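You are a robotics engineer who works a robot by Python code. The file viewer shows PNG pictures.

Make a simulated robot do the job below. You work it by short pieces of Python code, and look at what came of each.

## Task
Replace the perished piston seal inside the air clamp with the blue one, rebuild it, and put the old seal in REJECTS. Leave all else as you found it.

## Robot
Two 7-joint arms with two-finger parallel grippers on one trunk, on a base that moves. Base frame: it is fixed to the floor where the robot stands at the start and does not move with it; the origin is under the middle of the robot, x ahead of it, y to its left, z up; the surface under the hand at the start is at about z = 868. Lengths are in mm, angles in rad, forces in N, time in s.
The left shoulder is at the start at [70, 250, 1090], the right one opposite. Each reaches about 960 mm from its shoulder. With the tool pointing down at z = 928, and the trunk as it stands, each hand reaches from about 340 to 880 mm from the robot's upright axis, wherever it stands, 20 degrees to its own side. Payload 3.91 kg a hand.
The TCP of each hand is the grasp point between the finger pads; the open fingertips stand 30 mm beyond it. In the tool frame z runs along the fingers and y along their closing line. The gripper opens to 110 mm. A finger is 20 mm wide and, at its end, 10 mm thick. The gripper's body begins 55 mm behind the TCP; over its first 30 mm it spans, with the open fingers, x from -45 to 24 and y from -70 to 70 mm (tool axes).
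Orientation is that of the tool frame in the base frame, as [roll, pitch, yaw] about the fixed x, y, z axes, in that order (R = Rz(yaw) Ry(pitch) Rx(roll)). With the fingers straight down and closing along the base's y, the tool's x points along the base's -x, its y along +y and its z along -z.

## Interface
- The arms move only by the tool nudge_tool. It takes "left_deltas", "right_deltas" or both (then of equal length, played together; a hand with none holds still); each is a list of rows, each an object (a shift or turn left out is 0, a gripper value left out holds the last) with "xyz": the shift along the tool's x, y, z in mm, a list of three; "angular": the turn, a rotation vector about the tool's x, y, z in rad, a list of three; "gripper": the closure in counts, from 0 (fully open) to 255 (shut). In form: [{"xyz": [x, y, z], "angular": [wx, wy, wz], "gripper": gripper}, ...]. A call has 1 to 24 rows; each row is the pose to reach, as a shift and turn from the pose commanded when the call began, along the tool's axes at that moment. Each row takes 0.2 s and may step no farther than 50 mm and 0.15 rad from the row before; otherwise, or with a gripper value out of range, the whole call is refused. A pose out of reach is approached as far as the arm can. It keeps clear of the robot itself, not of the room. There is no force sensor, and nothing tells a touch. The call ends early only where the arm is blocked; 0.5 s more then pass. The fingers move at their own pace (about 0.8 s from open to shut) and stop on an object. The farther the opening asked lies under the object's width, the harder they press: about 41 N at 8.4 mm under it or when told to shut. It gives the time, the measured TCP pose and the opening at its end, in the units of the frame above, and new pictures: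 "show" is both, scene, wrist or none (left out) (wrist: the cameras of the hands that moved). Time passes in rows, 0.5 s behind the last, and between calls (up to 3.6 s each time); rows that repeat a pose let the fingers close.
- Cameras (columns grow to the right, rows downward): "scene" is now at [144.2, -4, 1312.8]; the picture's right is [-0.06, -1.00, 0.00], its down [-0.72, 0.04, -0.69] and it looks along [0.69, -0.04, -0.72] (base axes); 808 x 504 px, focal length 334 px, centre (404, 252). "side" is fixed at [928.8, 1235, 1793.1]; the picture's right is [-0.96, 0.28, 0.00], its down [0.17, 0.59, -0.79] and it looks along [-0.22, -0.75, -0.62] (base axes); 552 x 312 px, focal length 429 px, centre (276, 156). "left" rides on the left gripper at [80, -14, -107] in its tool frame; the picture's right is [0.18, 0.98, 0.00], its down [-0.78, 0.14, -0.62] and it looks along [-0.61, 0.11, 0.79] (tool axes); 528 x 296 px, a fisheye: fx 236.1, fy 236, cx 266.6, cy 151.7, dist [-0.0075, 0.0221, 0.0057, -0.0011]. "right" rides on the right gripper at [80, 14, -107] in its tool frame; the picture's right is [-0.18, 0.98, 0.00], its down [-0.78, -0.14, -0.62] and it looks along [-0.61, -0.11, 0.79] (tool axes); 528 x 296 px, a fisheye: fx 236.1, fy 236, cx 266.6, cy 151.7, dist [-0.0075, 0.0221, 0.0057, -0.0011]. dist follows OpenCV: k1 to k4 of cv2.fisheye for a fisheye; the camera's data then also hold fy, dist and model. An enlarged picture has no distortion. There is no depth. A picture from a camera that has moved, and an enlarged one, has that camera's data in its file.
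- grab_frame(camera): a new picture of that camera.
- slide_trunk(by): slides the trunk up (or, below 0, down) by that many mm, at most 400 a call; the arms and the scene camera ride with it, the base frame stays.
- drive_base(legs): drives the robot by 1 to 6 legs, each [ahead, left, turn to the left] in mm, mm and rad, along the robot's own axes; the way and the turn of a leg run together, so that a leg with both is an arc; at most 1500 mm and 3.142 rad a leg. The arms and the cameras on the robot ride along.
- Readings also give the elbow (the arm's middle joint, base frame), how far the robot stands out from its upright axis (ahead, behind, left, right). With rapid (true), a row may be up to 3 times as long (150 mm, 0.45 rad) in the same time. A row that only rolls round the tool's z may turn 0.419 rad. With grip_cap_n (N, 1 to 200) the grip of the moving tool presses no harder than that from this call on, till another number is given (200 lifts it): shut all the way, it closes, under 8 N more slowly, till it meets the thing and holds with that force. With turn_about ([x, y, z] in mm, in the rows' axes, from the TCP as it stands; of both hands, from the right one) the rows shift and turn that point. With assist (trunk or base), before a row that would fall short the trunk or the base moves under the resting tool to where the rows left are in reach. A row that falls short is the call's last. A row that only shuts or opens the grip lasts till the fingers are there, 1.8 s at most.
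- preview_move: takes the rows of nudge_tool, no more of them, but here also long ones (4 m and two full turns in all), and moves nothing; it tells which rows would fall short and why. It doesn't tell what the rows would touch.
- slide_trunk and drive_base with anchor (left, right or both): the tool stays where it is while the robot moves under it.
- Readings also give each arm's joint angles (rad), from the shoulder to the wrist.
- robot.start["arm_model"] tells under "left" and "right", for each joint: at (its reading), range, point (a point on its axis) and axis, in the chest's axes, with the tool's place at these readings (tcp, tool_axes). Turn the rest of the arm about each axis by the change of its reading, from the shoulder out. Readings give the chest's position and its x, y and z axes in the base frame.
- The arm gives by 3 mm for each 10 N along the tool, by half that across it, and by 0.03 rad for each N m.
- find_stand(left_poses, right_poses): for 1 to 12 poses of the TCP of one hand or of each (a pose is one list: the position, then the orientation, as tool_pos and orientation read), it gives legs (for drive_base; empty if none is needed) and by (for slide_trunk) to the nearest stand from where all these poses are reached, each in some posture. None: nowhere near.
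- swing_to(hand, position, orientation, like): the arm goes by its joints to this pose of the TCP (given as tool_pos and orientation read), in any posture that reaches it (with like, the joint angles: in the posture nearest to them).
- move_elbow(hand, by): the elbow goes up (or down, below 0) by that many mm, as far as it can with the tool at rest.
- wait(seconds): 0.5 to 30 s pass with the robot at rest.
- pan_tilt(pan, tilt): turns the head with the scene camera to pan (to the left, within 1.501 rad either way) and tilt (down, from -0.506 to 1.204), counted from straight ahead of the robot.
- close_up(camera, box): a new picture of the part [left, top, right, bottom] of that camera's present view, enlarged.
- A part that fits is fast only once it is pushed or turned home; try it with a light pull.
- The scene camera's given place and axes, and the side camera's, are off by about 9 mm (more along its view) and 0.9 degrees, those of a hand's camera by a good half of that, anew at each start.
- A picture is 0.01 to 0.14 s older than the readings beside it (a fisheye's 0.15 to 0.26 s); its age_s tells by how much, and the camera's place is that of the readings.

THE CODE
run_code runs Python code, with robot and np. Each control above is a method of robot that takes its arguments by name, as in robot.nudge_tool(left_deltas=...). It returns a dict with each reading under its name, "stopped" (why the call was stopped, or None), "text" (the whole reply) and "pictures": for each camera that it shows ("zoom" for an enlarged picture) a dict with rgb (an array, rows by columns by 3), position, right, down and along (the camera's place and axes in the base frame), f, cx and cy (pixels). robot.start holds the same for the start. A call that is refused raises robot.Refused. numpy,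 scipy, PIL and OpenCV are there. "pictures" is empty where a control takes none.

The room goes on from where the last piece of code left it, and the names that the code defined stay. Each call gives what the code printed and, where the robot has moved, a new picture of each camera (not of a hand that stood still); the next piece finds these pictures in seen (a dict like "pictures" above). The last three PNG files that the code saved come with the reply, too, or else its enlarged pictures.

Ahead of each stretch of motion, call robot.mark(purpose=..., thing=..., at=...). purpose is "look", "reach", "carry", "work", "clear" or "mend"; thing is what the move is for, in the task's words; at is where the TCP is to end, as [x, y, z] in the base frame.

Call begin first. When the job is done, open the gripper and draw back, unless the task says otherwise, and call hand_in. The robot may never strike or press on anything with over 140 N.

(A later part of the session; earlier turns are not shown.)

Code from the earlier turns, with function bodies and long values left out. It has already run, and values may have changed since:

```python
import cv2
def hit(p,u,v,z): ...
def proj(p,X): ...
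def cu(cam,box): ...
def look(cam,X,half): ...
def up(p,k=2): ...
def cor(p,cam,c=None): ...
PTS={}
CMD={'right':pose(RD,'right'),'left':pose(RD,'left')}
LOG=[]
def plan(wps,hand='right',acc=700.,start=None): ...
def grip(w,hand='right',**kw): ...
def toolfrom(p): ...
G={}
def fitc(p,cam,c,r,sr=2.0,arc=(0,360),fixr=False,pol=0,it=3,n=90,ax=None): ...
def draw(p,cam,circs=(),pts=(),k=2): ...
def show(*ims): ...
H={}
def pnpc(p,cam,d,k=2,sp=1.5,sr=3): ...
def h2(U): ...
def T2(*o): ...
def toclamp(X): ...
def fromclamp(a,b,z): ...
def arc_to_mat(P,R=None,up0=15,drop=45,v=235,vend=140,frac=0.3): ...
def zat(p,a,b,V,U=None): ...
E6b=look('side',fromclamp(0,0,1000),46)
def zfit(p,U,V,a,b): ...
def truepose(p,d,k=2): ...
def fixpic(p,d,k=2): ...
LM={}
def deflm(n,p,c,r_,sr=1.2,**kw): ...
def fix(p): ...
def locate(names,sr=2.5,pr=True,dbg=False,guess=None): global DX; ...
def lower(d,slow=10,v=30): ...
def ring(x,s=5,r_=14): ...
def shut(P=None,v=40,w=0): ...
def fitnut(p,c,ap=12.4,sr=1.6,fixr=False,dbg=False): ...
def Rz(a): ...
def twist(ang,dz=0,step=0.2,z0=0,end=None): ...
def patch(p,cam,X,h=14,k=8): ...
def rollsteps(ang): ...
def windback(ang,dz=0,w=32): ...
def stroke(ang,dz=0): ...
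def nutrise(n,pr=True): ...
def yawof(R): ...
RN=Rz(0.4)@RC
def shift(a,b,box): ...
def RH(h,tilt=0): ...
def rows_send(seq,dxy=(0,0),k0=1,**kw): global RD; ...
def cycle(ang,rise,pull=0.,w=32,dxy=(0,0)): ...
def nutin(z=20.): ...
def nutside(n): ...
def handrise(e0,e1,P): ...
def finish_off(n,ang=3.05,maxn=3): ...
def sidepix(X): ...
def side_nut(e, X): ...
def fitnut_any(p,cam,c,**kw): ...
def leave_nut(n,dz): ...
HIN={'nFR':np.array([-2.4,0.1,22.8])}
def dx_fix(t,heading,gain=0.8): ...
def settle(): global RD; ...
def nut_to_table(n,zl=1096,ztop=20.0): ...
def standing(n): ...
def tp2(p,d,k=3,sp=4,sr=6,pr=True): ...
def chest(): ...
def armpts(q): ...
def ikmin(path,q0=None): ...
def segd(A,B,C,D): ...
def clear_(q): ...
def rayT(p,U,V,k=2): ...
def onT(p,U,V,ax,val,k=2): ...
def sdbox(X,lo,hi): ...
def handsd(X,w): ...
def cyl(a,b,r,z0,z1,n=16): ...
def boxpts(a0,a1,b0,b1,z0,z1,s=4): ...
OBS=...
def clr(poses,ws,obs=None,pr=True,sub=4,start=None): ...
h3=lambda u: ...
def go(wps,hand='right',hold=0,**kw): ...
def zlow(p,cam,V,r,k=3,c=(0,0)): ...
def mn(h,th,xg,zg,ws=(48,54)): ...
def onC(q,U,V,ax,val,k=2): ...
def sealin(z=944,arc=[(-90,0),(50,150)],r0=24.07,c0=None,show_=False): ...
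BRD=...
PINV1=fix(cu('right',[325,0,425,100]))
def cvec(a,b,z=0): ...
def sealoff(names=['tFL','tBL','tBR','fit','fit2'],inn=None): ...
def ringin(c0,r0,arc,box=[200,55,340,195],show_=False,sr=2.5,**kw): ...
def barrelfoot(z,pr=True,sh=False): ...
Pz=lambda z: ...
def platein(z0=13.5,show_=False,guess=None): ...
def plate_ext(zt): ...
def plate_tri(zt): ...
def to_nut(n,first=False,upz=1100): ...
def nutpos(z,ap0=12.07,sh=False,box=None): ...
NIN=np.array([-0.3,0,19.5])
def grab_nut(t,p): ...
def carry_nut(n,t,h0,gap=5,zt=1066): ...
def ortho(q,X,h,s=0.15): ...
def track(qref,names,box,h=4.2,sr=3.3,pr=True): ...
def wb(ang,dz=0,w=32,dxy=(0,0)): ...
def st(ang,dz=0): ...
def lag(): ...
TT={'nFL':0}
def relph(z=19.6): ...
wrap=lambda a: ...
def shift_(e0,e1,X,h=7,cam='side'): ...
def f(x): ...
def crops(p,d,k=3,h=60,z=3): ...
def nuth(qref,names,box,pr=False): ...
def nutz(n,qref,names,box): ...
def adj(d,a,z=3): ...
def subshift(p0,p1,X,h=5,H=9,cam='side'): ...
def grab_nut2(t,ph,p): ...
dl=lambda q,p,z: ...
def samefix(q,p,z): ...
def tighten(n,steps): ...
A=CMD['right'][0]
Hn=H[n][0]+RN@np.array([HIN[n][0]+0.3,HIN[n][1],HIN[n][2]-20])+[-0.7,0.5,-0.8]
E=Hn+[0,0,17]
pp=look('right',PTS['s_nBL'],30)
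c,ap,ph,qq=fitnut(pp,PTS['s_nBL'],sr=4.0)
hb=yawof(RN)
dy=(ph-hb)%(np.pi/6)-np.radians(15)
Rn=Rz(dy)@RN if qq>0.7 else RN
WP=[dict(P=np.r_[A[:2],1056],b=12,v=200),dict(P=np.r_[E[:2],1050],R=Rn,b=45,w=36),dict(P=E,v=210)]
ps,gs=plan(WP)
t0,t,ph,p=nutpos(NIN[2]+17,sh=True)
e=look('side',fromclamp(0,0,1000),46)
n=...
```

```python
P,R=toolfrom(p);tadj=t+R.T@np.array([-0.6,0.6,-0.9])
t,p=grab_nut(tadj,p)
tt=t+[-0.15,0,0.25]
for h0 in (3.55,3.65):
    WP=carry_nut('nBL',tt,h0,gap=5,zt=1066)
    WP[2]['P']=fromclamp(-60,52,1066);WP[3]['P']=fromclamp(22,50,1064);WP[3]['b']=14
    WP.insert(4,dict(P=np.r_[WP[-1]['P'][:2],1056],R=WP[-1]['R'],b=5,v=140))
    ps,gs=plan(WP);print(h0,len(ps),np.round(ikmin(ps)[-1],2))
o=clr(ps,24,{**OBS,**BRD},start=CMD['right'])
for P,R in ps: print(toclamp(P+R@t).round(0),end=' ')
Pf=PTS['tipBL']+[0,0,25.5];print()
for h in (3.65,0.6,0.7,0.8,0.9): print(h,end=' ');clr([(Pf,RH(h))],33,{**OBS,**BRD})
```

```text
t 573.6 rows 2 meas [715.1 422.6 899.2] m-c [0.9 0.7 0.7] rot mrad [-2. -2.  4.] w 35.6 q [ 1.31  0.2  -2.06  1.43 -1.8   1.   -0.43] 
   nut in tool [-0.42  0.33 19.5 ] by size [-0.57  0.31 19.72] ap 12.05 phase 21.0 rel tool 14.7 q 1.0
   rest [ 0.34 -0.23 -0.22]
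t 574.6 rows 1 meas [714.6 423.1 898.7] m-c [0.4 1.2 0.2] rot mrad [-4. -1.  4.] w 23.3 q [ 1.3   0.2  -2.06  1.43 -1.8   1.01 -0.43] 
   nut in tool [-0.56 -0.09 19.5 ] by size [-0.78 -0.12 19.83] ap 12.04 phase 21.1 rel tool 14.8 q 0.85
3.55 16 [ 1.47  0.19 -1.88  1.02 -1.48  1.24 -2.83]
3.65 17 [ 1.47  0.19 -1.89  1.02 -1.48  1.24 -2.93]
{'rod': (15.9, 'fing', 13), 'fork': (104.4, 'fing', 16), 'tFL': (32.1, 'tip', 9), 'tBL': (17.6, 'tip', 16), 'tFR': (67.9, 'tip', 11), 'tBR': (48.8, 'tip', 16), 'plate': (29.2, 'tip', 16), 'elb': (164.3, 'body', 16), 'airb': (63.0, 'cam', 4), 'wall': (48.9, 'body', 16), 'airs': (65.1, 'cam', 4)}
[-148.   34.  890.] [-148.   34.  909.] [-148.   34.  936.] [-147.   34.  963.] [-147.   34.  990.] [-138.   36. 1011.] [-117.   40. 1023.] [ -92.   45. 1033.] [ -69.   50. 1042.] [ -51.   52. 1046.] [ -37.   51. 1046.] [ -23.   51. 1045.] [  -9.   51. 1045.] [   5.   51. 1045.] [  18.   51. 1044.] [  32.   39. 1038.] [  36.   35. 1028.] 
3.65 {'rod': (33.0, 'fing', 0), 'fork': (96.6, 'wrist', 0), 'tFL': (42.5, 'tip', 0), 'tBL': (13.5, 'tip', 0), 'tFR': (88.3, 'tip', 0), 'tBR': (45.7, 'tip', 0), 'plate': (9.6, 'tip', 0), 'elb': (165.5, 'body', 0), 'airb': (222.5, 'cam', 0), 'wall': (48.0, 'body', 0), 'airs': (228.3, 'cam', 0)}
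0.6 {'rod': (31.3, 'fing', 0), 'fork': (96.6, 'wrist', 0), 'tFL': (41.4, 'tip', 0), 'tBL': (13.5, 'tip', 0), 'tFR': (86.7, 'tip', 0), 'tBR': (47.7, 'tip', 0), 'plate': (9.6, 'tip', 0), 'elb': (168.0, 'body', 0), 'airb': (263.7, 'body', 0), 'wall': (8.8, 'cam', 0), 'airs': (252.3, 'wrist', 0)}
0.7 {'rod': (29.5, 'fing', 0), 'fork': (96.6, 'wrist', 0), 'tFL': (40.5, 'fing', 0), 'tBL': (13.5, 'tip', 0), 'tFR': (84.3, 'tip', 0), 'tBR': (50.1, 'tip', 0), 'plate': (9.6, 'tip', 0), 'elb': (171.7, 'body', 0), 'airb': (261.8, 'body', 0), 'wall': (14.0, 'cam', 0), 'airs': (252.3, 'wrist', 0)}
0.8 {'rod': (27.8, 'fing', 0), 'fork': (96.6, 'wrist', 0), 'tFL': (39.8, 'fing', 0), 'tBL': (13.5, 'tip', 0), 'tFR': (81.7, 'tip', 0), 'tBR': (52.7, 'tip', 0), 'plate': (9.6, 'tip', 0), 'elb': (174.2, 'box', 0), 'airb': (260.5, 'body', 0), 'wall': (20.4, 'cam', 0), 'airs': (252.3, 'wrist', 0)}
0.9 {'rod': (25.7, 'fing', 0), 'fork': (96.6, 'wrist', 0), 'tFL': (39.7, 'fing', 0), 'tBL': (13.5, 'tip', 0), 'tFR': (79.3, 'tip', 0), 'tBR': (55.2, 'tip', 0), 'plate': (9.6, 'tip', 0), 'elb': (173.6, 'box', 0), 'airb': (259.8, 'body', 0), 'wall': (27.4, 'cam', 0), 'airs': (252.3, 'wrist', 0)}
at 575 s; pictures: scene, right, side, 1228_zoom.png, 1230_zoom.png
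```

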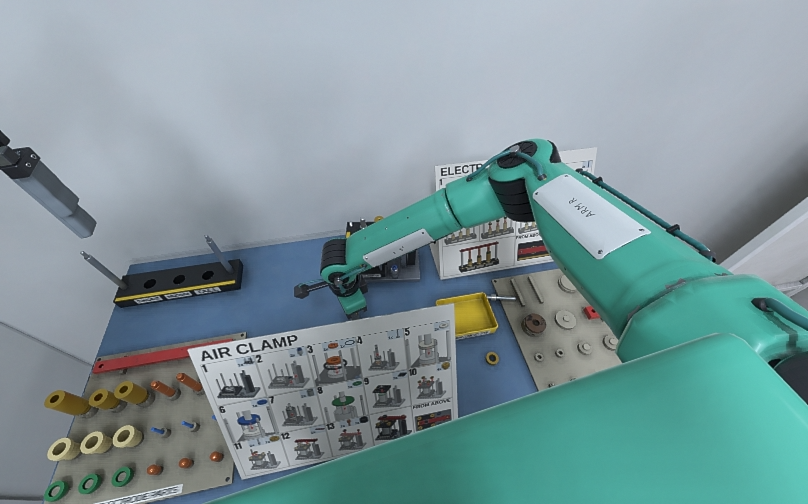

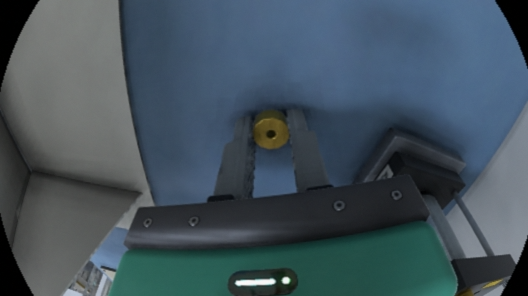

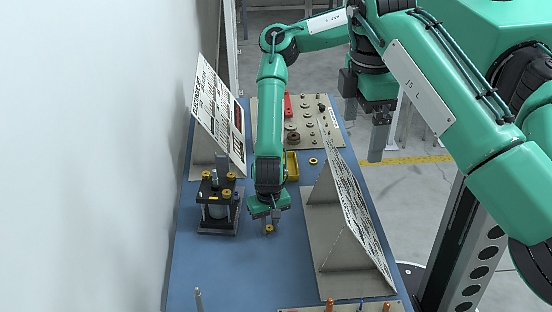

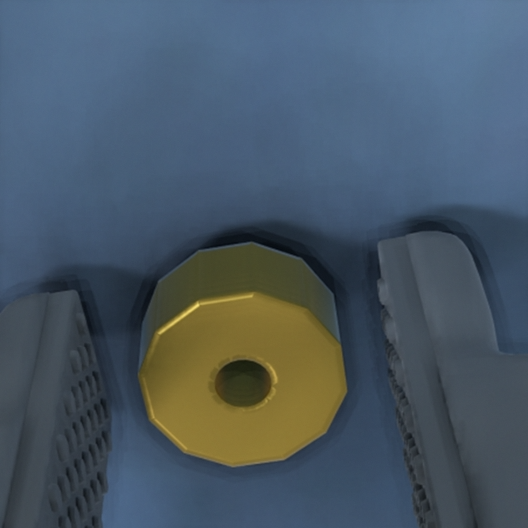

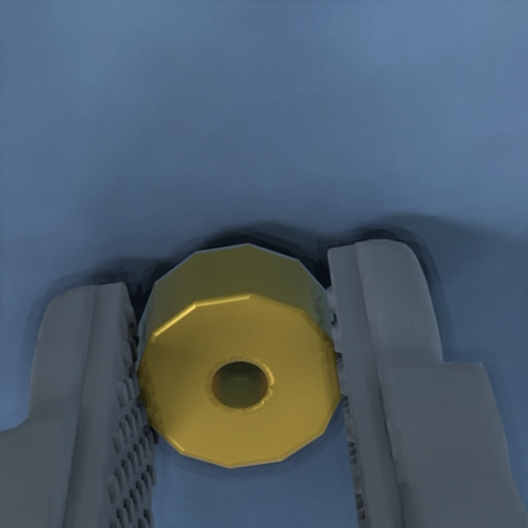

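```python
tt=np.array([-0.7,-0.1,19.75])
WP=carry_nut('nBL',tt,3.58,gap=5,zt=1066);WP[-1]['P']=WP[-1]['P']+[0.4,-0.6,0.3]
WP[2]['P']=fromclamp(-60,52,1066);WP[3]['P']=fromclamp(22,50,1064);WP[3]['b']=14
WP.insert(4,dict(P=np.r_[WP[-1]['P'][:2],1056],R=WP[-1]['R'],b=5,v=140))
robot.mark(purpose='carry',thing='nut',at=[float(x) for x in WP[-1]['P']-[0,0,21]])
go(WP);settle()
t0,t,ph,p=nutpos(NIN[2])
BOX=[160,0,360,200]
p=cu('right',BOX)
names=['nFL2','nFR2','nBR2','rod','cBL','cFL','cBR','gph','bBL2','bFL2']
d={n:tuple(((proj(cor(p,'right'),PTS[n])[0]+.5)*3-.5)) for n in names};print({n:np.round(v).tolist() for n,v in d.items()})
show(draw(p,'right',[],[PTS[n] for n in names],k=3))
```

```text
t 578.3 rows 16 meas [ 886.   359.4 1047.1] m-c [ 0.2  3.7 -1.1] rot mrad [-1. -2. -3.] w 23.3 q [ 1.48  0.19 -1.9   1.04 -1.48  1.23 -2.84] 
   nut in tool [-0.5  -0.06 19.5 ] by size [-0.64 -0.07 19.71] ap 12.05 phase 9.8 rel tool 14.7 q 0.77
{'nFL2': [1347.0, 483.0], 'nFR2': [664.0, -152.0], 'nBR2': [275.0, 665.0], 'rod': [769.0, 741.0], 'cBL': [889.0, 1077.0], 'cFL': [1463.0, 416.0], 'cBR': [186.0, 637.0], 'gph': [996.0, 684.0], 'bBL2': [909.0, 814.0], 'bFL2': [1310.0, 289.0]}
at 579 s; pictures: scene, right, side, v201.png
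```

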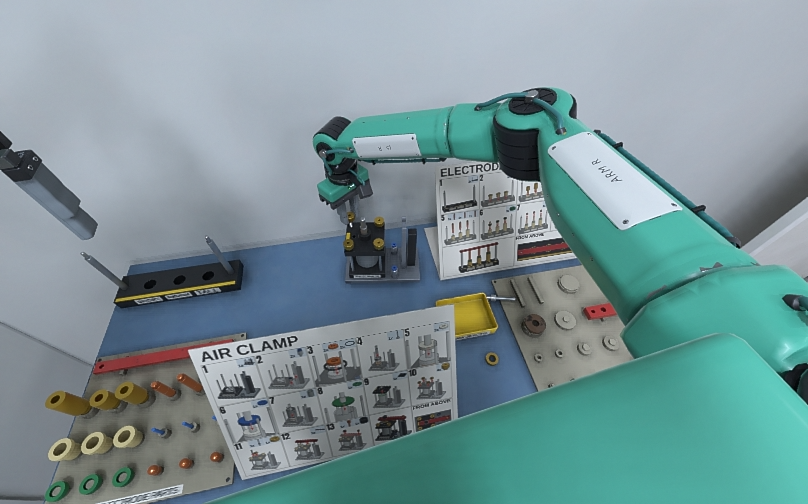

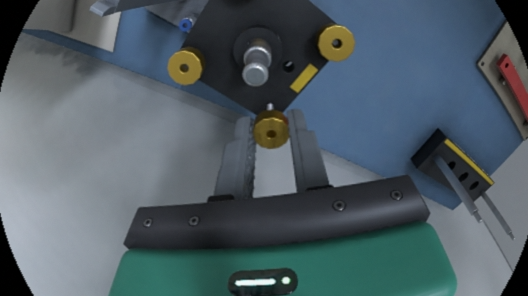

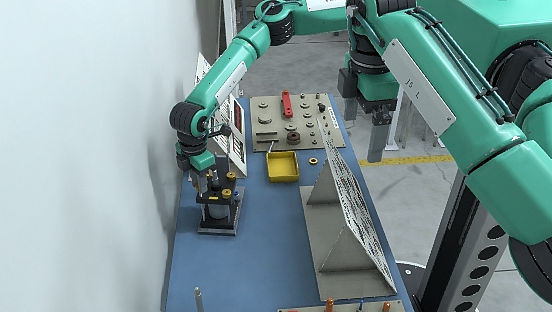

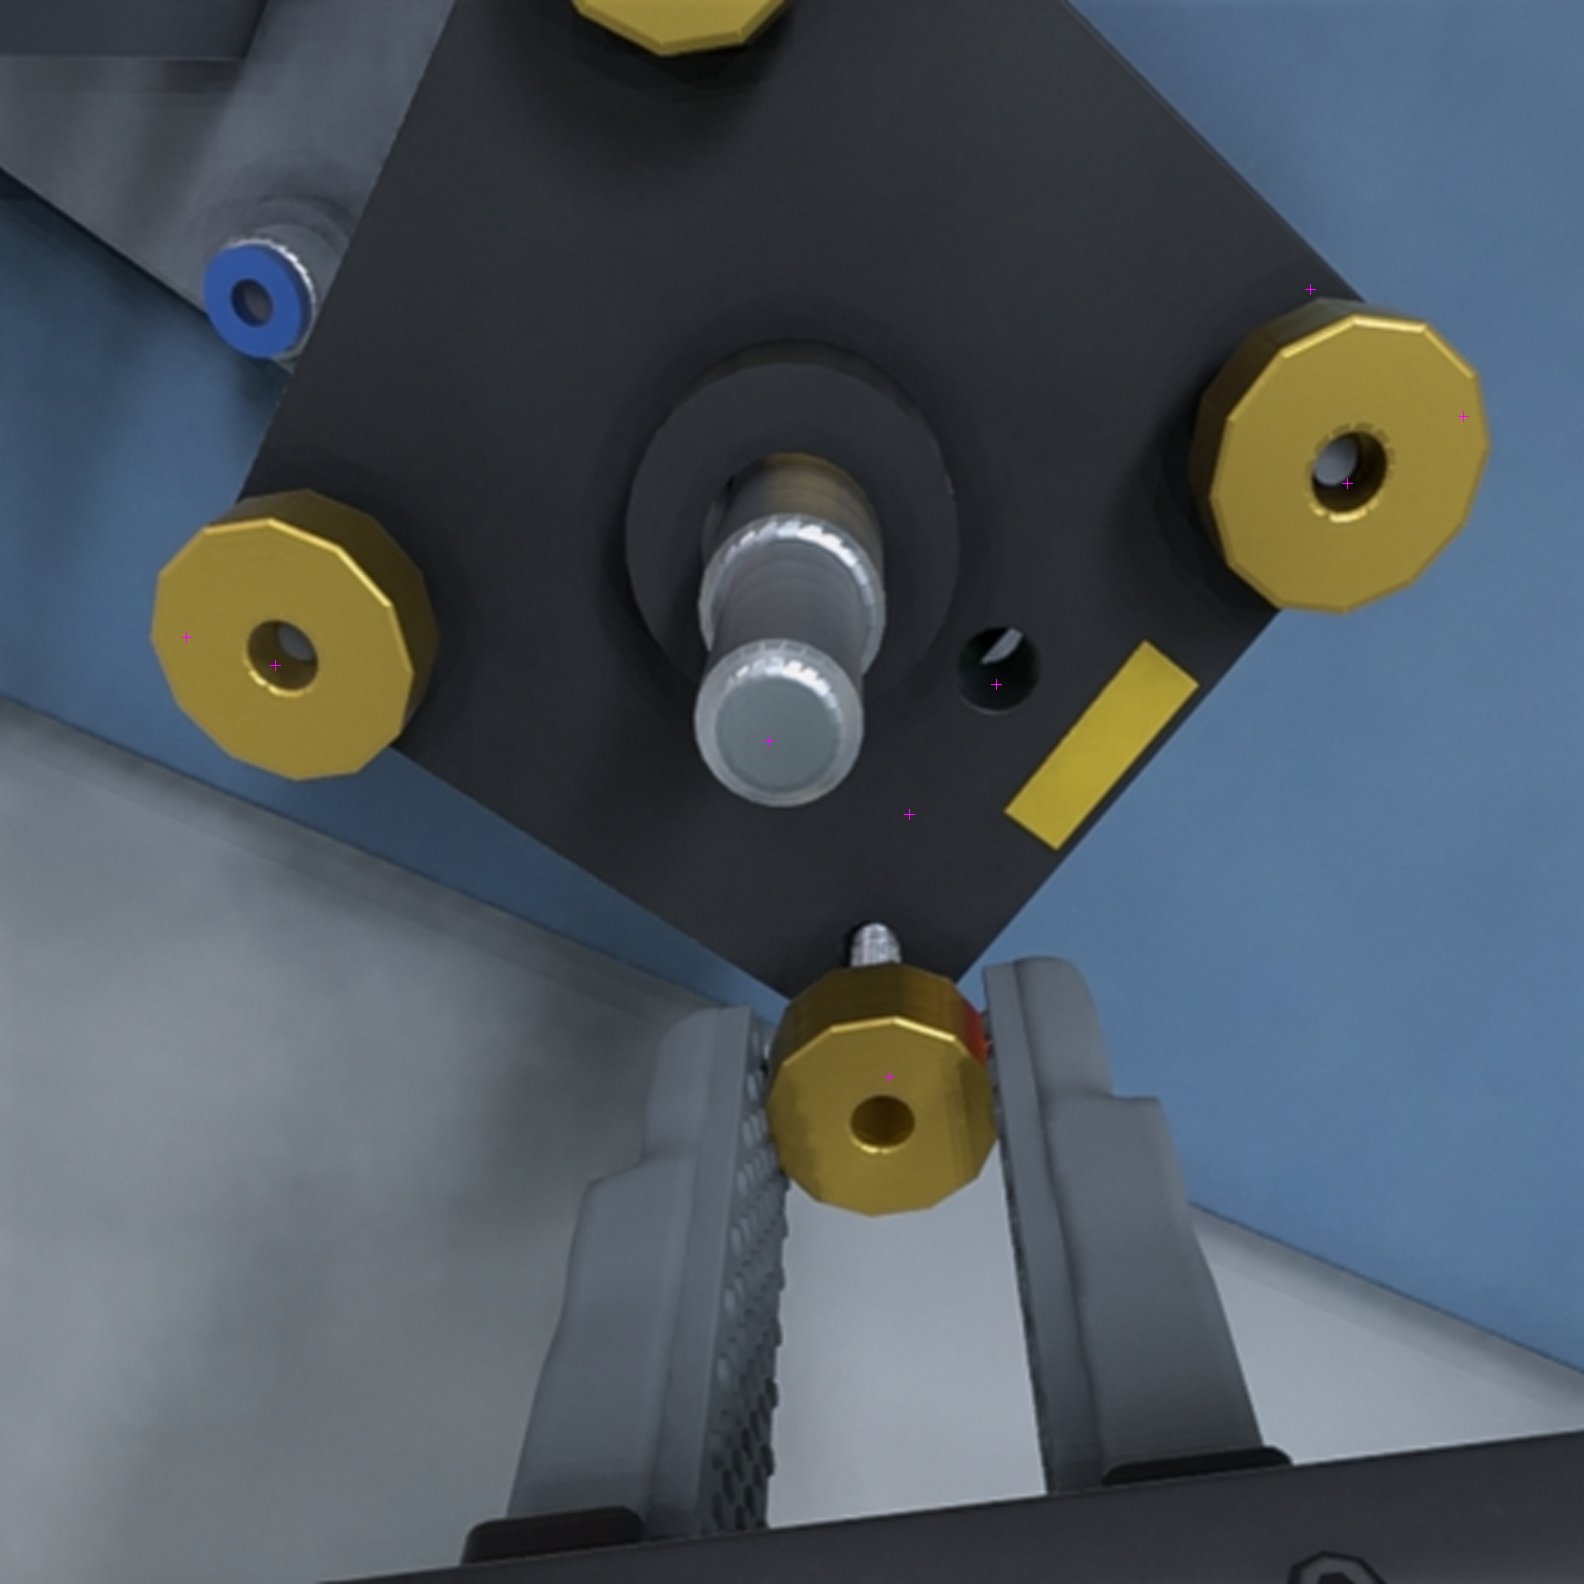

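```python
def nutpx(p,n,k=3,guess=None):
    Q=cor(p,'right');X=PTS[n] if guess is None else hit(Q,(guess[0]+.5)/k-.5,(guess[1]+.5)/k-.5,PTS[n][2])
    c,ap,ph,qq=fitnut(p,X,sr=2.0);print('   ',n,np.round(c,2),round(ap,2),round(qq,2));return tuple((proj(Q,c)[0]+.5)*k-.5)
d={'nFL2':(1349,471),'nBR2':(283,654),'fit2':(252,302)}
try:
    d['nFL2']=nutpx(p,'nFL2',guess=d['nFL2']);d['nBR2']=nutpx(p,'nBR2',guess=d['nBR2'])
except Exception as ex: print(ex)
print(d);crops(p,d)
q=tp2(p,d,sp=3,sr=4);P,R=toolfrom(q);print((P+R@(tt+[0,0,20.3])-PTS['tipBL']).round(2))
print(fitnut(q,PTS['nFL2'],sr=2.0),fitnut(q,PTS['nBR2'],sr=2.0))
c,r_,qq=fitc(q,'right',PTS['gph'],4.6,sr=2.0,pol=1);print('gph',c,toclamp(c),r_,qq)
zz=samefix(q,p,cu('right',[240,75,305,140]))
show(draw(zz,'right',[(np.r_[PTS['tipBL'][:2],z_],3.0) for z_ in (989.1,993)]+[(np.r_[PTS['tipBL'][:2],989.1],4.0)],[PTS['cBL']],k=2))
```

```text
    nFL2 [ 818.26  382.52 1009.45] 11.96 0.97
    nBR2 [ 859.3   290.51 1009.55] 12.01 0.97
{'nFL2': (np.float64(1348.1056126892502), np.float64(471.87661128006897)), 'nBR2': (np.float64(283.12701808430825), np.float64(654.7501847790214)), 'fit2': (252, 302)}
true [ 884.95  356.78 1048.84] [  34.78   35.29 1048.84] true-cmd [-0.82  1.08  0.69] rot [ 3.4  1.  -0.2] rms 0.33
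{'nFL2': [-0.0, -0.1], 'nBR2': [-0.4, 0.2], 'fit2': [0.6, -0.1]}
[-0.76  0.12  5.69]
(array([ 819.14,  382.86, 1009.45]), np.float64(12.122346491689678), np.float64(0.417791573573872), 0.9722222222222222) (array([ 860.41,  289.95, 1009.55]), np.float64(12.092598006532981), np.float64(0.11736071105317933), 0.9583333333333334)
gph [849.55 361.18 989.1 ] [  0.17  26.69 989.1 ] 4.489070880907856 0.8111111111111111
at 579 s; pictures: v202.png, v203.png
```

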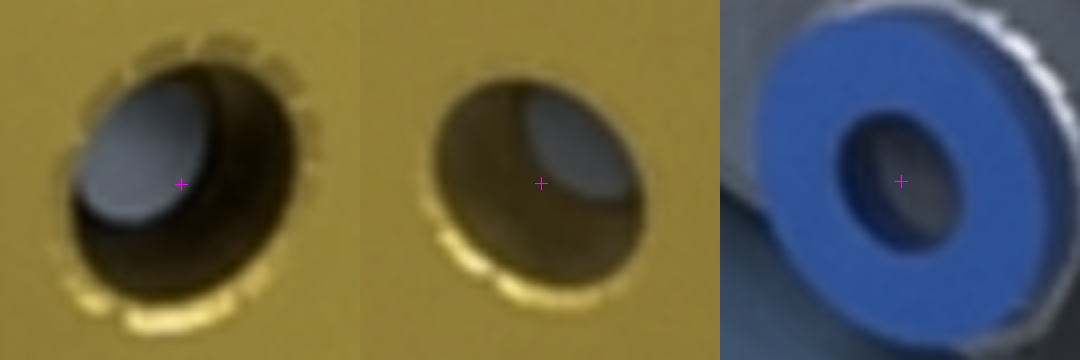

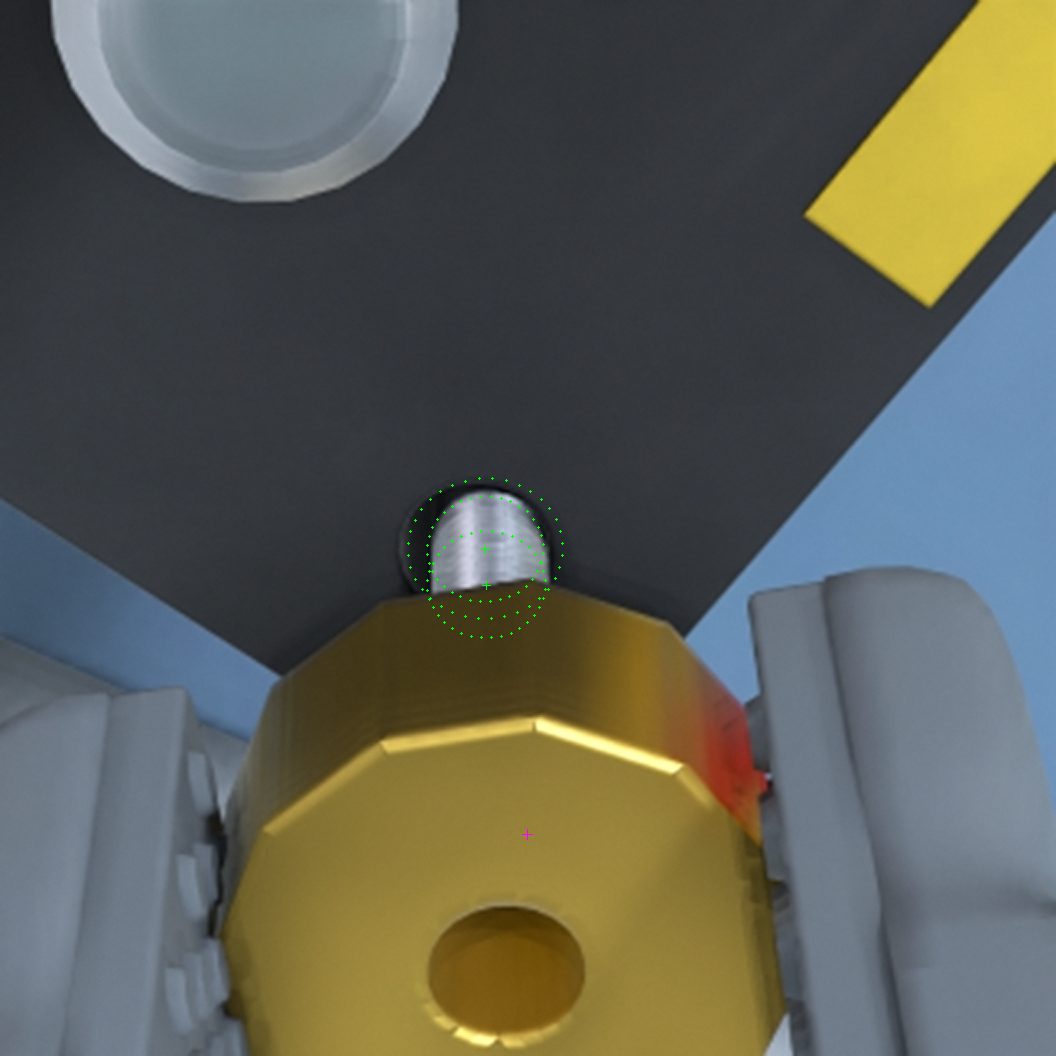

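```python
PTS['gph']=np.array([849.55,361.18,989.1]);qBL=q
def nutfix(names,box,extra={},qref=None,pr=True):
    p=cu('right',box);q=p
    for it in range(2):
        Q=cor(q,'right');d={}
        for n in names:
            c,ap,ph,qq=fitnut(q,PTS[n],sr=3.0 if it==0 else 1.0)
            if qq>0.55: d[n]=tuple((proj(Q,c)[0]+.5)*3-.5)
        if qref is not None:
            for n,hh in extra.items():
                a,o1=ortho(cor(qref,'right'),PTS[n],hh);b,o2=ortho(Q,PTS[n],hh+3.3)
                if not(o1 and o2): continue
                m=cv2.matchTemplate(b,a,cv2.TM_CCOEFF_NORMED);_,mx,_,(i,j)=cv2.minMaxLoc(m)
                if mx<0.75: continue
                c=(np.array(m.shape[::-1])-1)/2;off=(np.array([i,j])-c)*0.15
                d[n]=tuple((proj(Q,PTS[n]+[*off,0])[0]+.5)*3-.5)
        q=tp2(p,d,sp=3,sr=4,pr=(it==1 and pr))
    P,R=toolfrom(q);return q,P,R,p
go([dict(P=CMD['right'][0]+[0.65,-0.15,-3.0],v=30)]);settle()
q,P,R,p=nutfix(['nFL2','nBR2'],BOX,{'fit2':8,'gph':6},qBL);print((P+R@(tt+[0,0,20.3])-PTS['tipBL']).round(2))
zz=samefix(q,p,cu('right',[240,75,305,140]))
show(draw(zz,'right',[(np.r_[PTS['tipBL'][:2],z_],3.0) for z_ in (989.1,993)],[],k=1))
```

```text
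t 579.6 rows 2 meas [ 885.6  358.3 1044.3] m-c [-0.8  2.7 -0.9] rot mrad [-1. -1. -3.] w 23.3 q [ 1.47  0.19 -1.9   1.03 -1.48  1.23 -2.85] 
true [ 885.75  356.6  1046.27] [  35.59   35.4  1046.27] true-cmd [-0.67  1.04  1.12] rot [ 2.1  2.  -0.7] rms 0.18
{'nFL2': [-0.1, 0.0], 'nBR2': [-0.3, -0.0], 'fit2': [0.4, 0.1], 'gph': [0.1, -0.1]}
[ 0.   -0.12  3.12]
at 580 s; pictures: scene, side, v204.png
```

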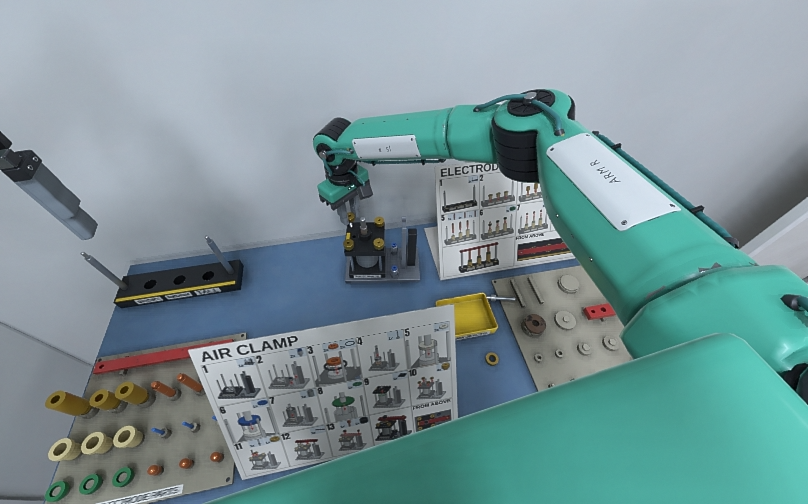

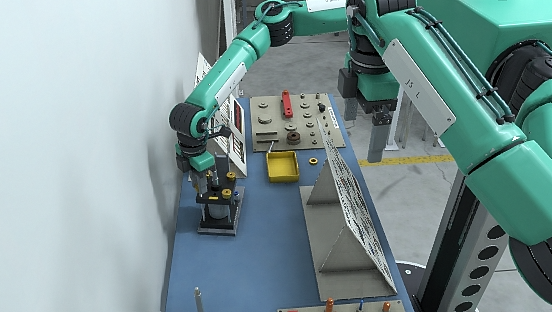

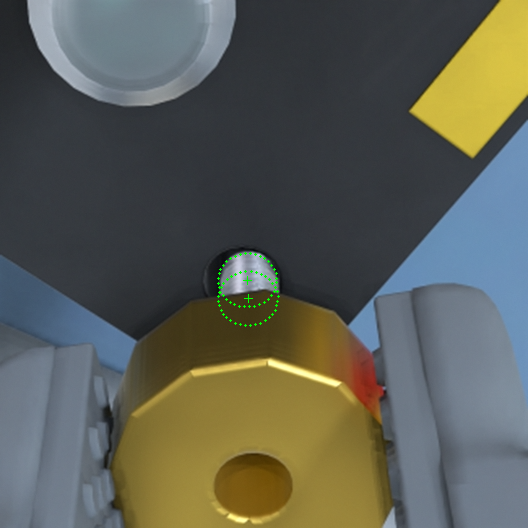

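```python
go([dict(P=CMD['right'][0]+[0,0.1,-14.6],v=25)]);settle()
BOX2=[150,0,380,230]
q,P,R,p=nutfix(['nFL2','nBR2'],BOX2,{'fit2':8,'gph':6},qBL);print('nut top',(P+R@tt).round(2))
t0,t1,ph,p=nutpos(NIN[2]);ph0=np.degrees(ph)
rs,mx,e=nutrise('nBL');show(up(e,1))
```

```text
t 581.2 rows 4 meas [ 885.4  357.3 1031.6] m-c [-1.   1.6  1. ] rot mrad [ 1. -3. -3.] w 23.3 q [ 1.45  0.18 -1.9   1.01 -1.49  1.21 -2.86] 
true [ 885.71  356.81 1033.65] [  35.49   35.58 1033.65] true-cmd [-0.7   1.15  3.1 ] rot [ 5.  -0.7 -1.7] rms 0.39
{'nFL2': [-0.4, -0.3], 'nBR2': [-0.4, -0.0], 'fit2': [0.3, -0.1], 'gph': [0.7, 0.5]}
nut top [ 886.41  357.11 1013.91]
   nut in tool [-0.46 -0.02 19.5 ] by size [-0.56 -0.03 19.64] ap 12.06 phase 9.5 rel tool 14.5 q 0.81
   rise 0.0 dx 18.5 ncc 0.55 thread says 4.43
at 582 s; pictures: scene, right, side, v205.png
```

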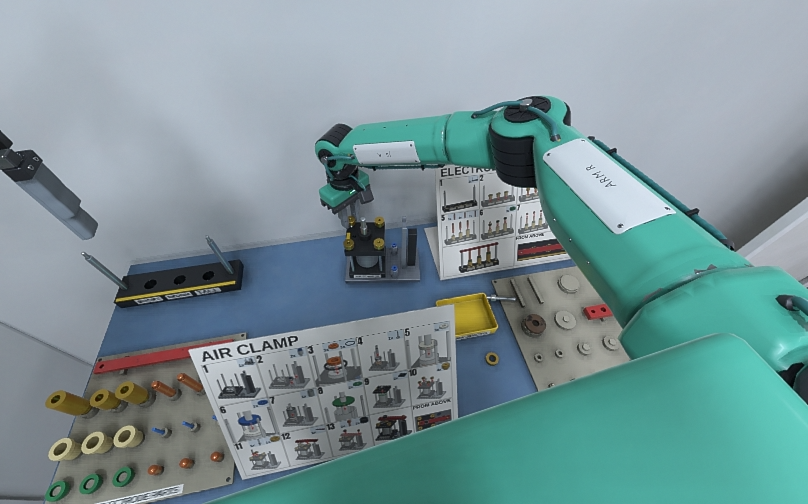

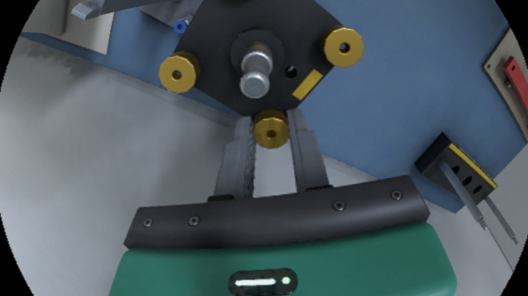

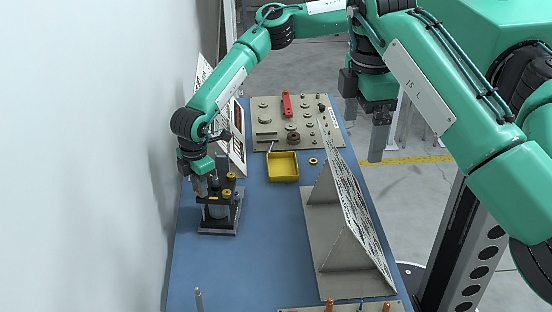

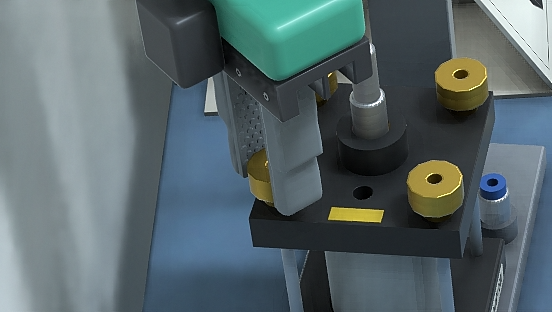

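```python
robot.mark(purpose='work',thing='nut',at=[float(x) for x in CMD['right'][0]-[0,0,3]])
st(2.85,-0.45);TT['nBL']=2.85;print(lag(),nutrise('nBL')[:2])
wb(2.85,1.2)
st(2.85,-0.45);TT['nBL']+=2.85;print(lag());rs,mx,e=nutrise('nBL')
wb(2.85);settle();t0,t1,ph,p=nutpos(NIN[2]);print('expected phase',(ph0-np.degrees(TT['nBL']))%30)
q,P,R,p=nutfix(['nFL2','nBR2'],BOX2,{'fit2':8,'gph':6},qBL);print('nut top',(P+R@t1).round(2));show(up(e,1))
```

```text
t 583.9 rows 9 m-c [-0.8  1.8  1. ] rot [-1. -2.  2.] w 23.3 j7 -0.016 
   rise 3.61 dx -1.125 ncc 0.74 thread says 4.43
1.9987023862292086 (3.608722358722359, 0.7383947372436523)
t 587.0 rows 11 m-c [ 0.2  2.  -0.1] rot [1. 0. 7.] w 23.8 j7 -2.866 
t 589.6 rows 9 m-c [ 0.1  2.  -0.1] rot [-2.  3.  4.] w 23.8 j7 -0.017 
3.9991079025331895
   rise 3.15 dx -1.25 ncc 0.73 thread says 4.43
t 592.6 rows 10 m-c [-0.7  1.9 -0.4] rot [3. 2. 5.] w 23.1 j7 -2.866 
   nut in tool [-1.22 -0.02 19.5 ] by size [-1.34 -0.03 19.68] ap 12.05 phase 13.2 rel tool 17.6 q 0.83
expected phase 12.893009832275936
true [ 884.99  356.45 1032.85] [  34.94   34.99 1032.85] true-cmd [-1.43  0.8   2.  ] rot [7.  0.2 8.3] rms 0.52
{'nFL2': [-0.6, -0.2], 'nBR2': [-0.5, -0.1], 'fit2': [0.3, -0.0], 'gph': [1.1, 0.4]}
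nut top [ 886.21  357.14 1013.17]
at 593 s; pictures: scene, side, v206.png
```

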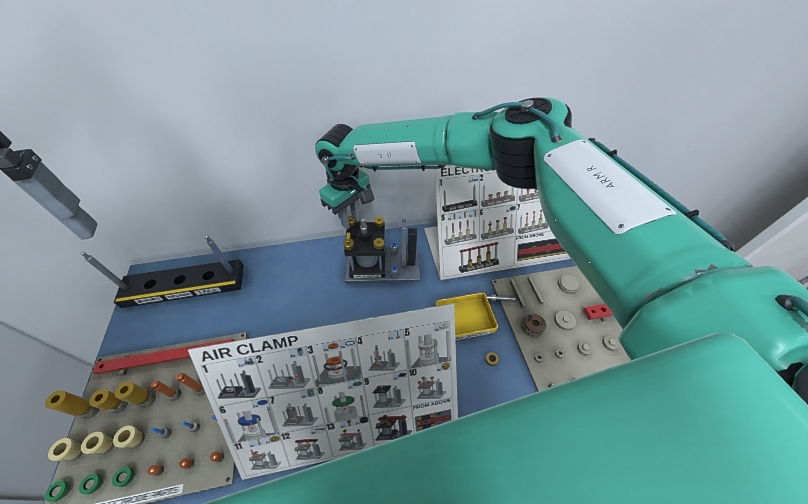

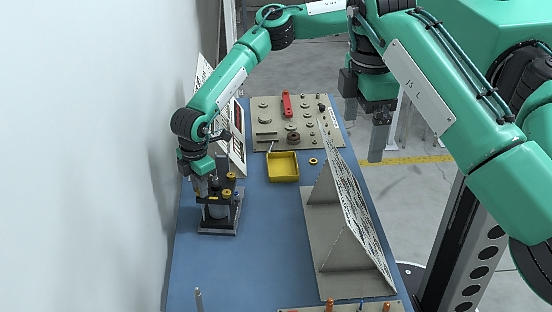

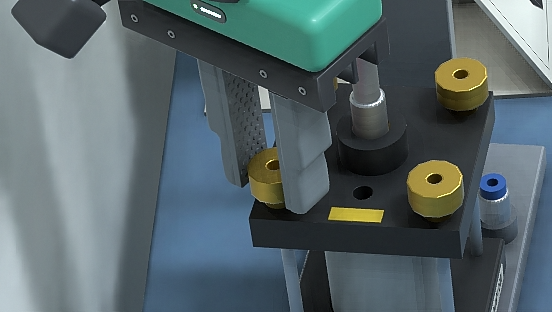

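```python
xh=CMD['right'][1][:2,0].copy()
for i in range(7):
    if i==6: settle();a0=relph()
    st(2.85,-0.45);TT['nBL']+=2.85;l=lag();print('  lag',round(l,1),'TT',round(TT['nBL'],2),nutrise('nBL',pr=False)[:2])
    if abs(l)>18 or i==6: break
    wb(2.85,0,dxy=tuple(-0.7*xh) if i==0 else (0,0))
settle();a1=relph();print(a0,a1,'expected phase',(ph0-np.degrees(TT['nBL']))%30)
e=look('side',fromclamp(0,0,1000),46);show(up(e,2))
```

```text
t 595.3 rows 9 m-c [0.3 3.  0.3] rot [-1. -2. -1.] w 23.1 j7 -0.01 
  lag -1.0 TT 8.55 (2.7641277641277644, 0.6428608298301697)
t 598.4 rows 11 m-c [-0.5  1.8  0. ] rot [1. 2. 4.] w 23.9 j7 -2.862 
t 600.6 rows 9 m-c [-1.3  2.1  0.8] rot [-1. -1.  1.] w 23.9 j7 -0.016 
  lag 1.0 TT 11.4 (2.3034398034398036, 0.7411950826644897)
t 603.5 rows 10 m-c [-1.5  1.8  0.5] rot [-2.  6.  0.] w 23.2 j7 -2.864 
t 605.7 rows 9 m-c [ 0.1  2.5 -1.1] rot [ 3. -1.  2.] w 23.2 j7 -0.021 
  lag 2.0 TT 14.25 (1.8427518427518428, 0.7334190011024475)
t 608.7 rows 10 m-c [-0.2  2.3 -1.4] rot [-2.  5. -1.] w 23.6 j7 -2.866 
t 611.0 rows 9 m-c [ 0.3  0.7 -1.1] rot [-0. -0. -2.] w 23.5 j7 -0.016 
  lag -2.0 TT 17.1 (1.3052825552825553, 0.6839617490768433)
t 613.9 rows 10 m-c [-1.2  1.7 -0.8] rot [-2. -1.  4.] w 23.5 j7 -2.859 
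t 616.1 rows 9 m-c [-0.8  3.5 -1.5] rot [4. 1. 0.] w 23.5 j7 -0.019 
  lag 0.0 TT 19.95 (0.9213759213759214, 0.6321350932121277)
t 619.1 rows 10 m-c [-1.5  1.5 -0.9] rot [-3.  2. -1.] w 23.4 j7 -2.859 
t 621.4 rows 9 m-c [-0.6  2.5 -0. ] rot [ 4. -2. -4.] w 23.4 j7 -0.009 
  lag -4.0 TT 22.8 (0.4606879606879607, 0.5906379222869873)
t 624.3 rows 10 m-c [-1.5  2.4 -1.4] rot [-2.  5.  7.] w 23.8 j7 -2.868 
t 627.1 rows 9 m-c [-1.4  2.  -1.5] rot [3. 2. 3.] w 23.4 j7 -0.021 
  lag 3.0 TT 25.65 (0.07678132678132679, 0.7692674994468689)
(np.float64(25.78945080575468), np.float64(21.382494714804913)) (np.float64(8.90760172384), np.float64(20.988248356737355)) expected phase 9.842208546283246
at 628 s; pictures: scene, right, side, v207.png
```

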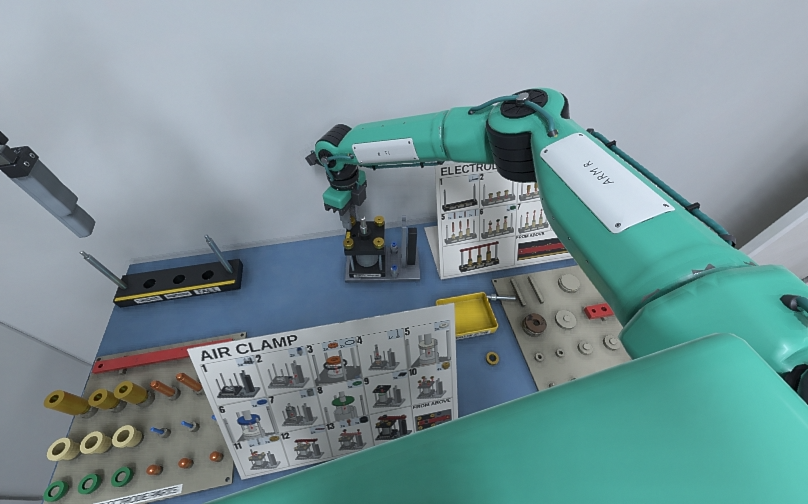

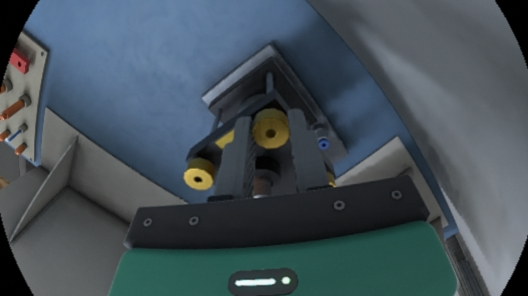

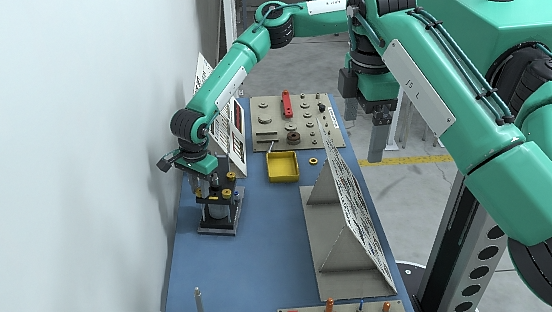

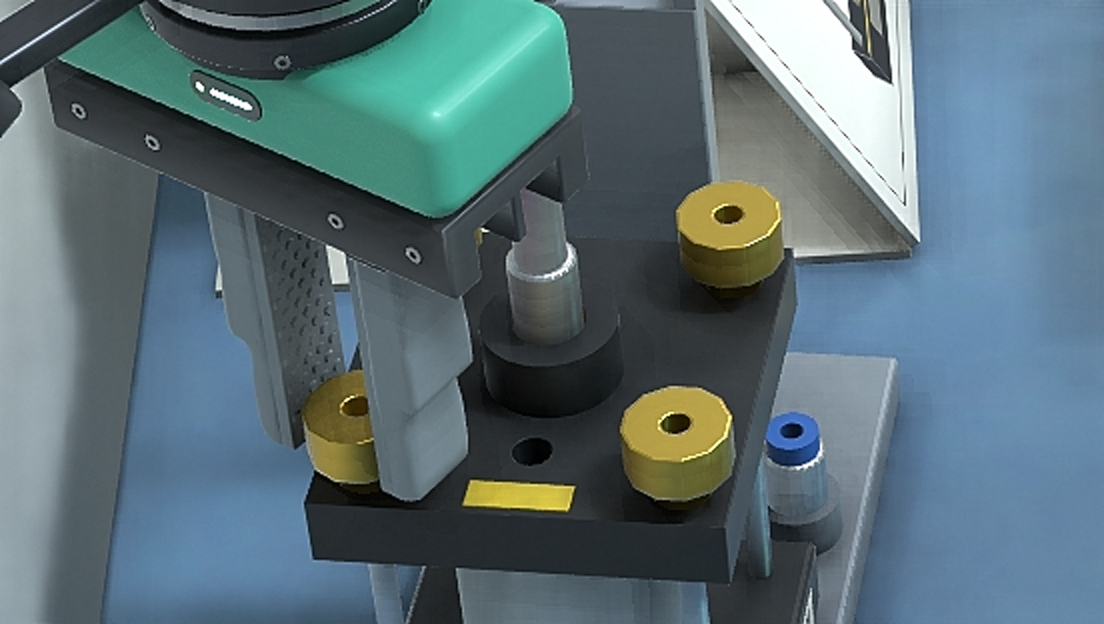

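```python
TT['nBL']-=0.23
wb(0.42);settle()
e=tighten('nBL',[0.42]);print(nutrise('nBL')[:2],yawof(CMD['right'][1]))
```

```text
t 629.3 rows 4 m-c [ 0.3  1.3 -0.6] rot [-1. -5.  5.] w 23.2 j7 -0.438 
t 630.7 rows 2 m-c [-1.7  0.4  0.1] rot [-1.  0. 13.] w 23.9 j7 -0.03 
   lag 13 11 slip deg 10.6 rise (np.float32(0.0), np.float64(0.08), 0.88) TT 25.65
   rise 0.08 dx -0.125 ncc 0.83 thread says 4.43
(0.07678132678132679, 0.8274679780006409) 0.7300000000000039
at 631 s; pictures: scene, side, 1304_zoom.png, 1306_zoom.png, 1308_zoom.png
```

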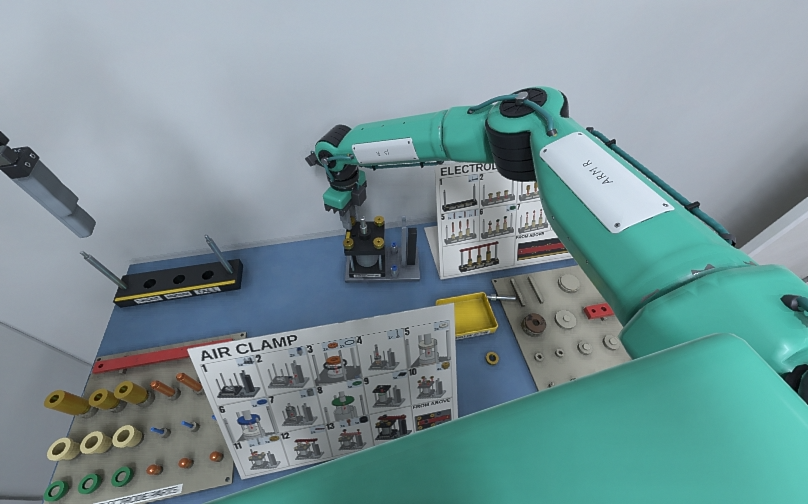

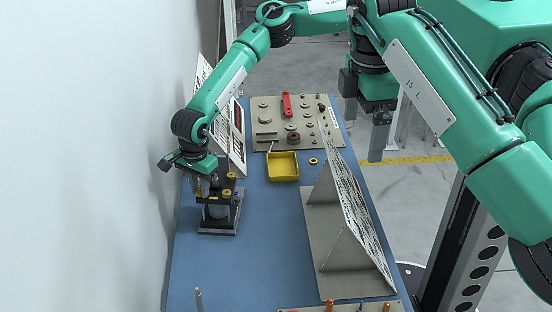

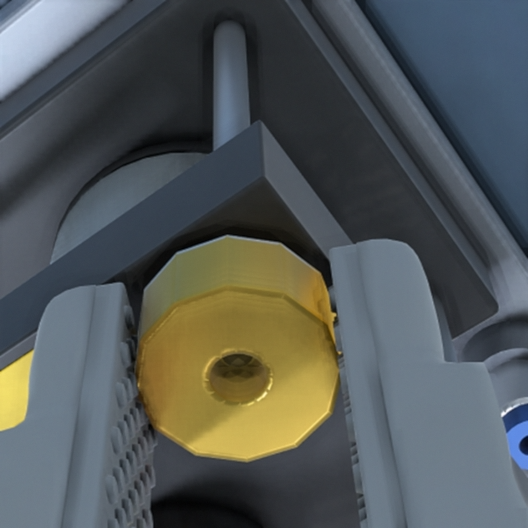

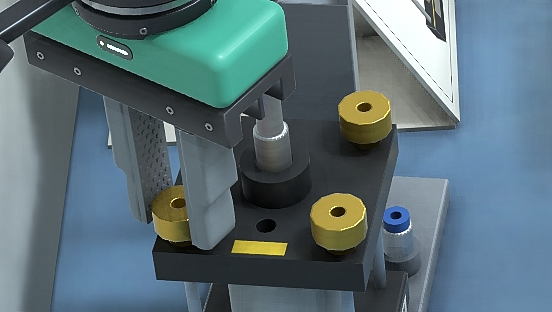

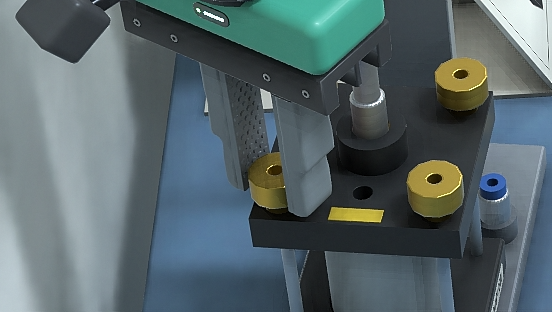

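```python
for h,c,m,w,t_ in LOG:
    if w<14 or (150<t_<175 and False): print(round(t_,1),c[0].round(1),(m[0]-c[0]).round(1),w,round(yawof(c[1]),2))
print([ (round(t_,1),w) for h,c,m,w,t_ in LOG[:60]])
print(G.keys(),{k:np.round(v[0] if isinstance(v,tuple) else v,1) for k,v in G.items()})
print({k:(np.round(v,1) if isinstance(v,np.ndarray) else v) for k,v in LM.items()})
show(draw(PINV1,'right',[],[PTS['pin1'],PTS['pin2']],k=2))
```

```text
128.0 [ 848.5  356.1 1046.5] [ 0.4  3.3 -0.5] 7.0 1.2
129.1 [ 848.5  356.1 1052.5] [-0.5  3.5 -0.3] 7.0 1.2
130.0 [ 848.5  356.1 1091.5] [-1.1  2.5  0.4] 7.0 1.2
135.3 [ 373.5 -258.3  964.5] [ 0.3 -0.  -2.2] 0.0 1.2
[(13.8, 46.5), (14.8, 46.5), (15.6, 24.6), (17.1, 24.6), (20.9, 24.6), (29.2, 24.6), (30.2, 24.6), (31.1, 24.6), (32.3, 40.0), (36.7, 35.6), (37.4, 16.5), (38.6, 16.5), (43.3, 16.5), (44.2, 16.5), (44.8, 40.5), (50.2, 46.5), (51.0, 31.5), (52.2, 26.6), (57.7, 26.6), (59.1, 26.6), (60.3, 43.7), (62.4, 33.8), (64.0, 26.0), (67.1, 26.0), (68.4, 42.3), (72.7, 38.1), (73.8, 24.0), (74.7, 24.0), (75.8, 24.0), (76.9, 24.0), (78.1, 24.0), (123.3, 23.8), (124.2, 35.8), (127.2, 23.8), (128.0, 7.0), (129.1, 7.0), (130.0, 7.0), (135.3, 0.0), (140.8, 34.0), (142.0, 23.8), (190.3, 23.4), (191.2, 33.9), (195.8, 33.9), (197.2, 24.0), (237.2, 23.7), (237.7, 33.9), (240.8, 33.9), (241.6, 23.5), (293.8, 23.3), (294.3, 34.5), (297.3, 110.0), (298.3, 95.9), (299.9, 96.1), (303.4, 96.1), (304.2, 96.1), (304.8, 109.8), (307.7, 75.7), (308.8, 68.1), (310.3, 57.4), (311.4, 57.4)]
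dict_keys(['cap', 'op', 'gland', 'nFR', 'gp', 'nBR', 'nFL', 'nBL', 'plate', 'barrel', 'seal']) {'cap': array([ 840.7,  337.1, 1073.8]), 'op': array([ 796.6,  223.6, 1072.3]), 'gland': array([ 838.6,  335.5, 1036.8]), 'nFR': array([ 793.6,  313.4, 1027.7]), 'gp': array([ 848.5,  356.1, 1046.5]), 'nBR': array([ 859.3,  287.7, 1028.2]), 'nFL': array([ 820.3,  380. , 1028.2]), 'nBL': array([ 887.5,  356.9, 1028.2]), 'plate': array([ 839.4,  335.3, 1001.3]), 'barrel': array([836.9, 327.8, 982. ]), 'seal': array([828.6, 330.6, 963.2])}
{'W': (array([ 404.45, -115.6 ,  878.  ]), np.float64(16.837703963830343)), 'blue': (array([ 389.7 , -187.51,  886.2 ]), np.float64(24.12994828253326)), 'S1': (array([430.38,  12.36, 876.63]), np.float64(4.644711466199196)), 'S2': (array([440.88,  63.06, 876.64]), np.float64(4.673406805122735)), 'O': (array([417.76, -48.99, 878.  ]), np.float64(14.825602251710576)), 'G': (array([492.72, -54.67, 878.  ]), np.float64(23.851637014940785)), 'D2': (array([509.73,  28.7 , 884.73]), np.float64(23.796470028501055)), 'D1': (array([ 573.39, -132.57,  882.98]), np.float64(23.964287598866736)), 'GP': (array([ 375.59, -255.4 ,  883.89]), 4.65), 'OP': (array([ 314.96, -234.95,  888.19]), 4.65), 'nFL': (array([ 818.86,  382.94, 1009.49]), np.float64(3.6585769336552154)), 'nBL': (array([ 886.33,  357.02, 1009.46]), np.float64(3.3685442834356407)), 'gp': (array([ 849.07,  360.77, 1046.58]), np.float64(4.061711492953387)), 'fit': (array([777.92, 283.87, 908.3 ]), np.float64(6.694479803320899)), 'fit2': (array([850.35, 256.06, 908.3 ]), np.float64(6.756343351693601)), 'gph': (array([850.07, 361.35, 989.1 ]), np.float64(4.536258577516898)), 'tFL': (array([ 819.1,  382.9, 1003.1]), np.float64(1.9533286529256755)), 'tBL': (array([ 886.28,  356.94, 1003.1 ]), np.float64(1.9377635144275343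)), 'tFR': (array([ 793.29,  315.71, 1003.1 ]), np.float64(1.946052333378335)), 'tBR': (array([ 860.97,  289.76, 1003.1 ]), np.float64(2.376635290822155))}
at 631 s; pictures: v208.png
```

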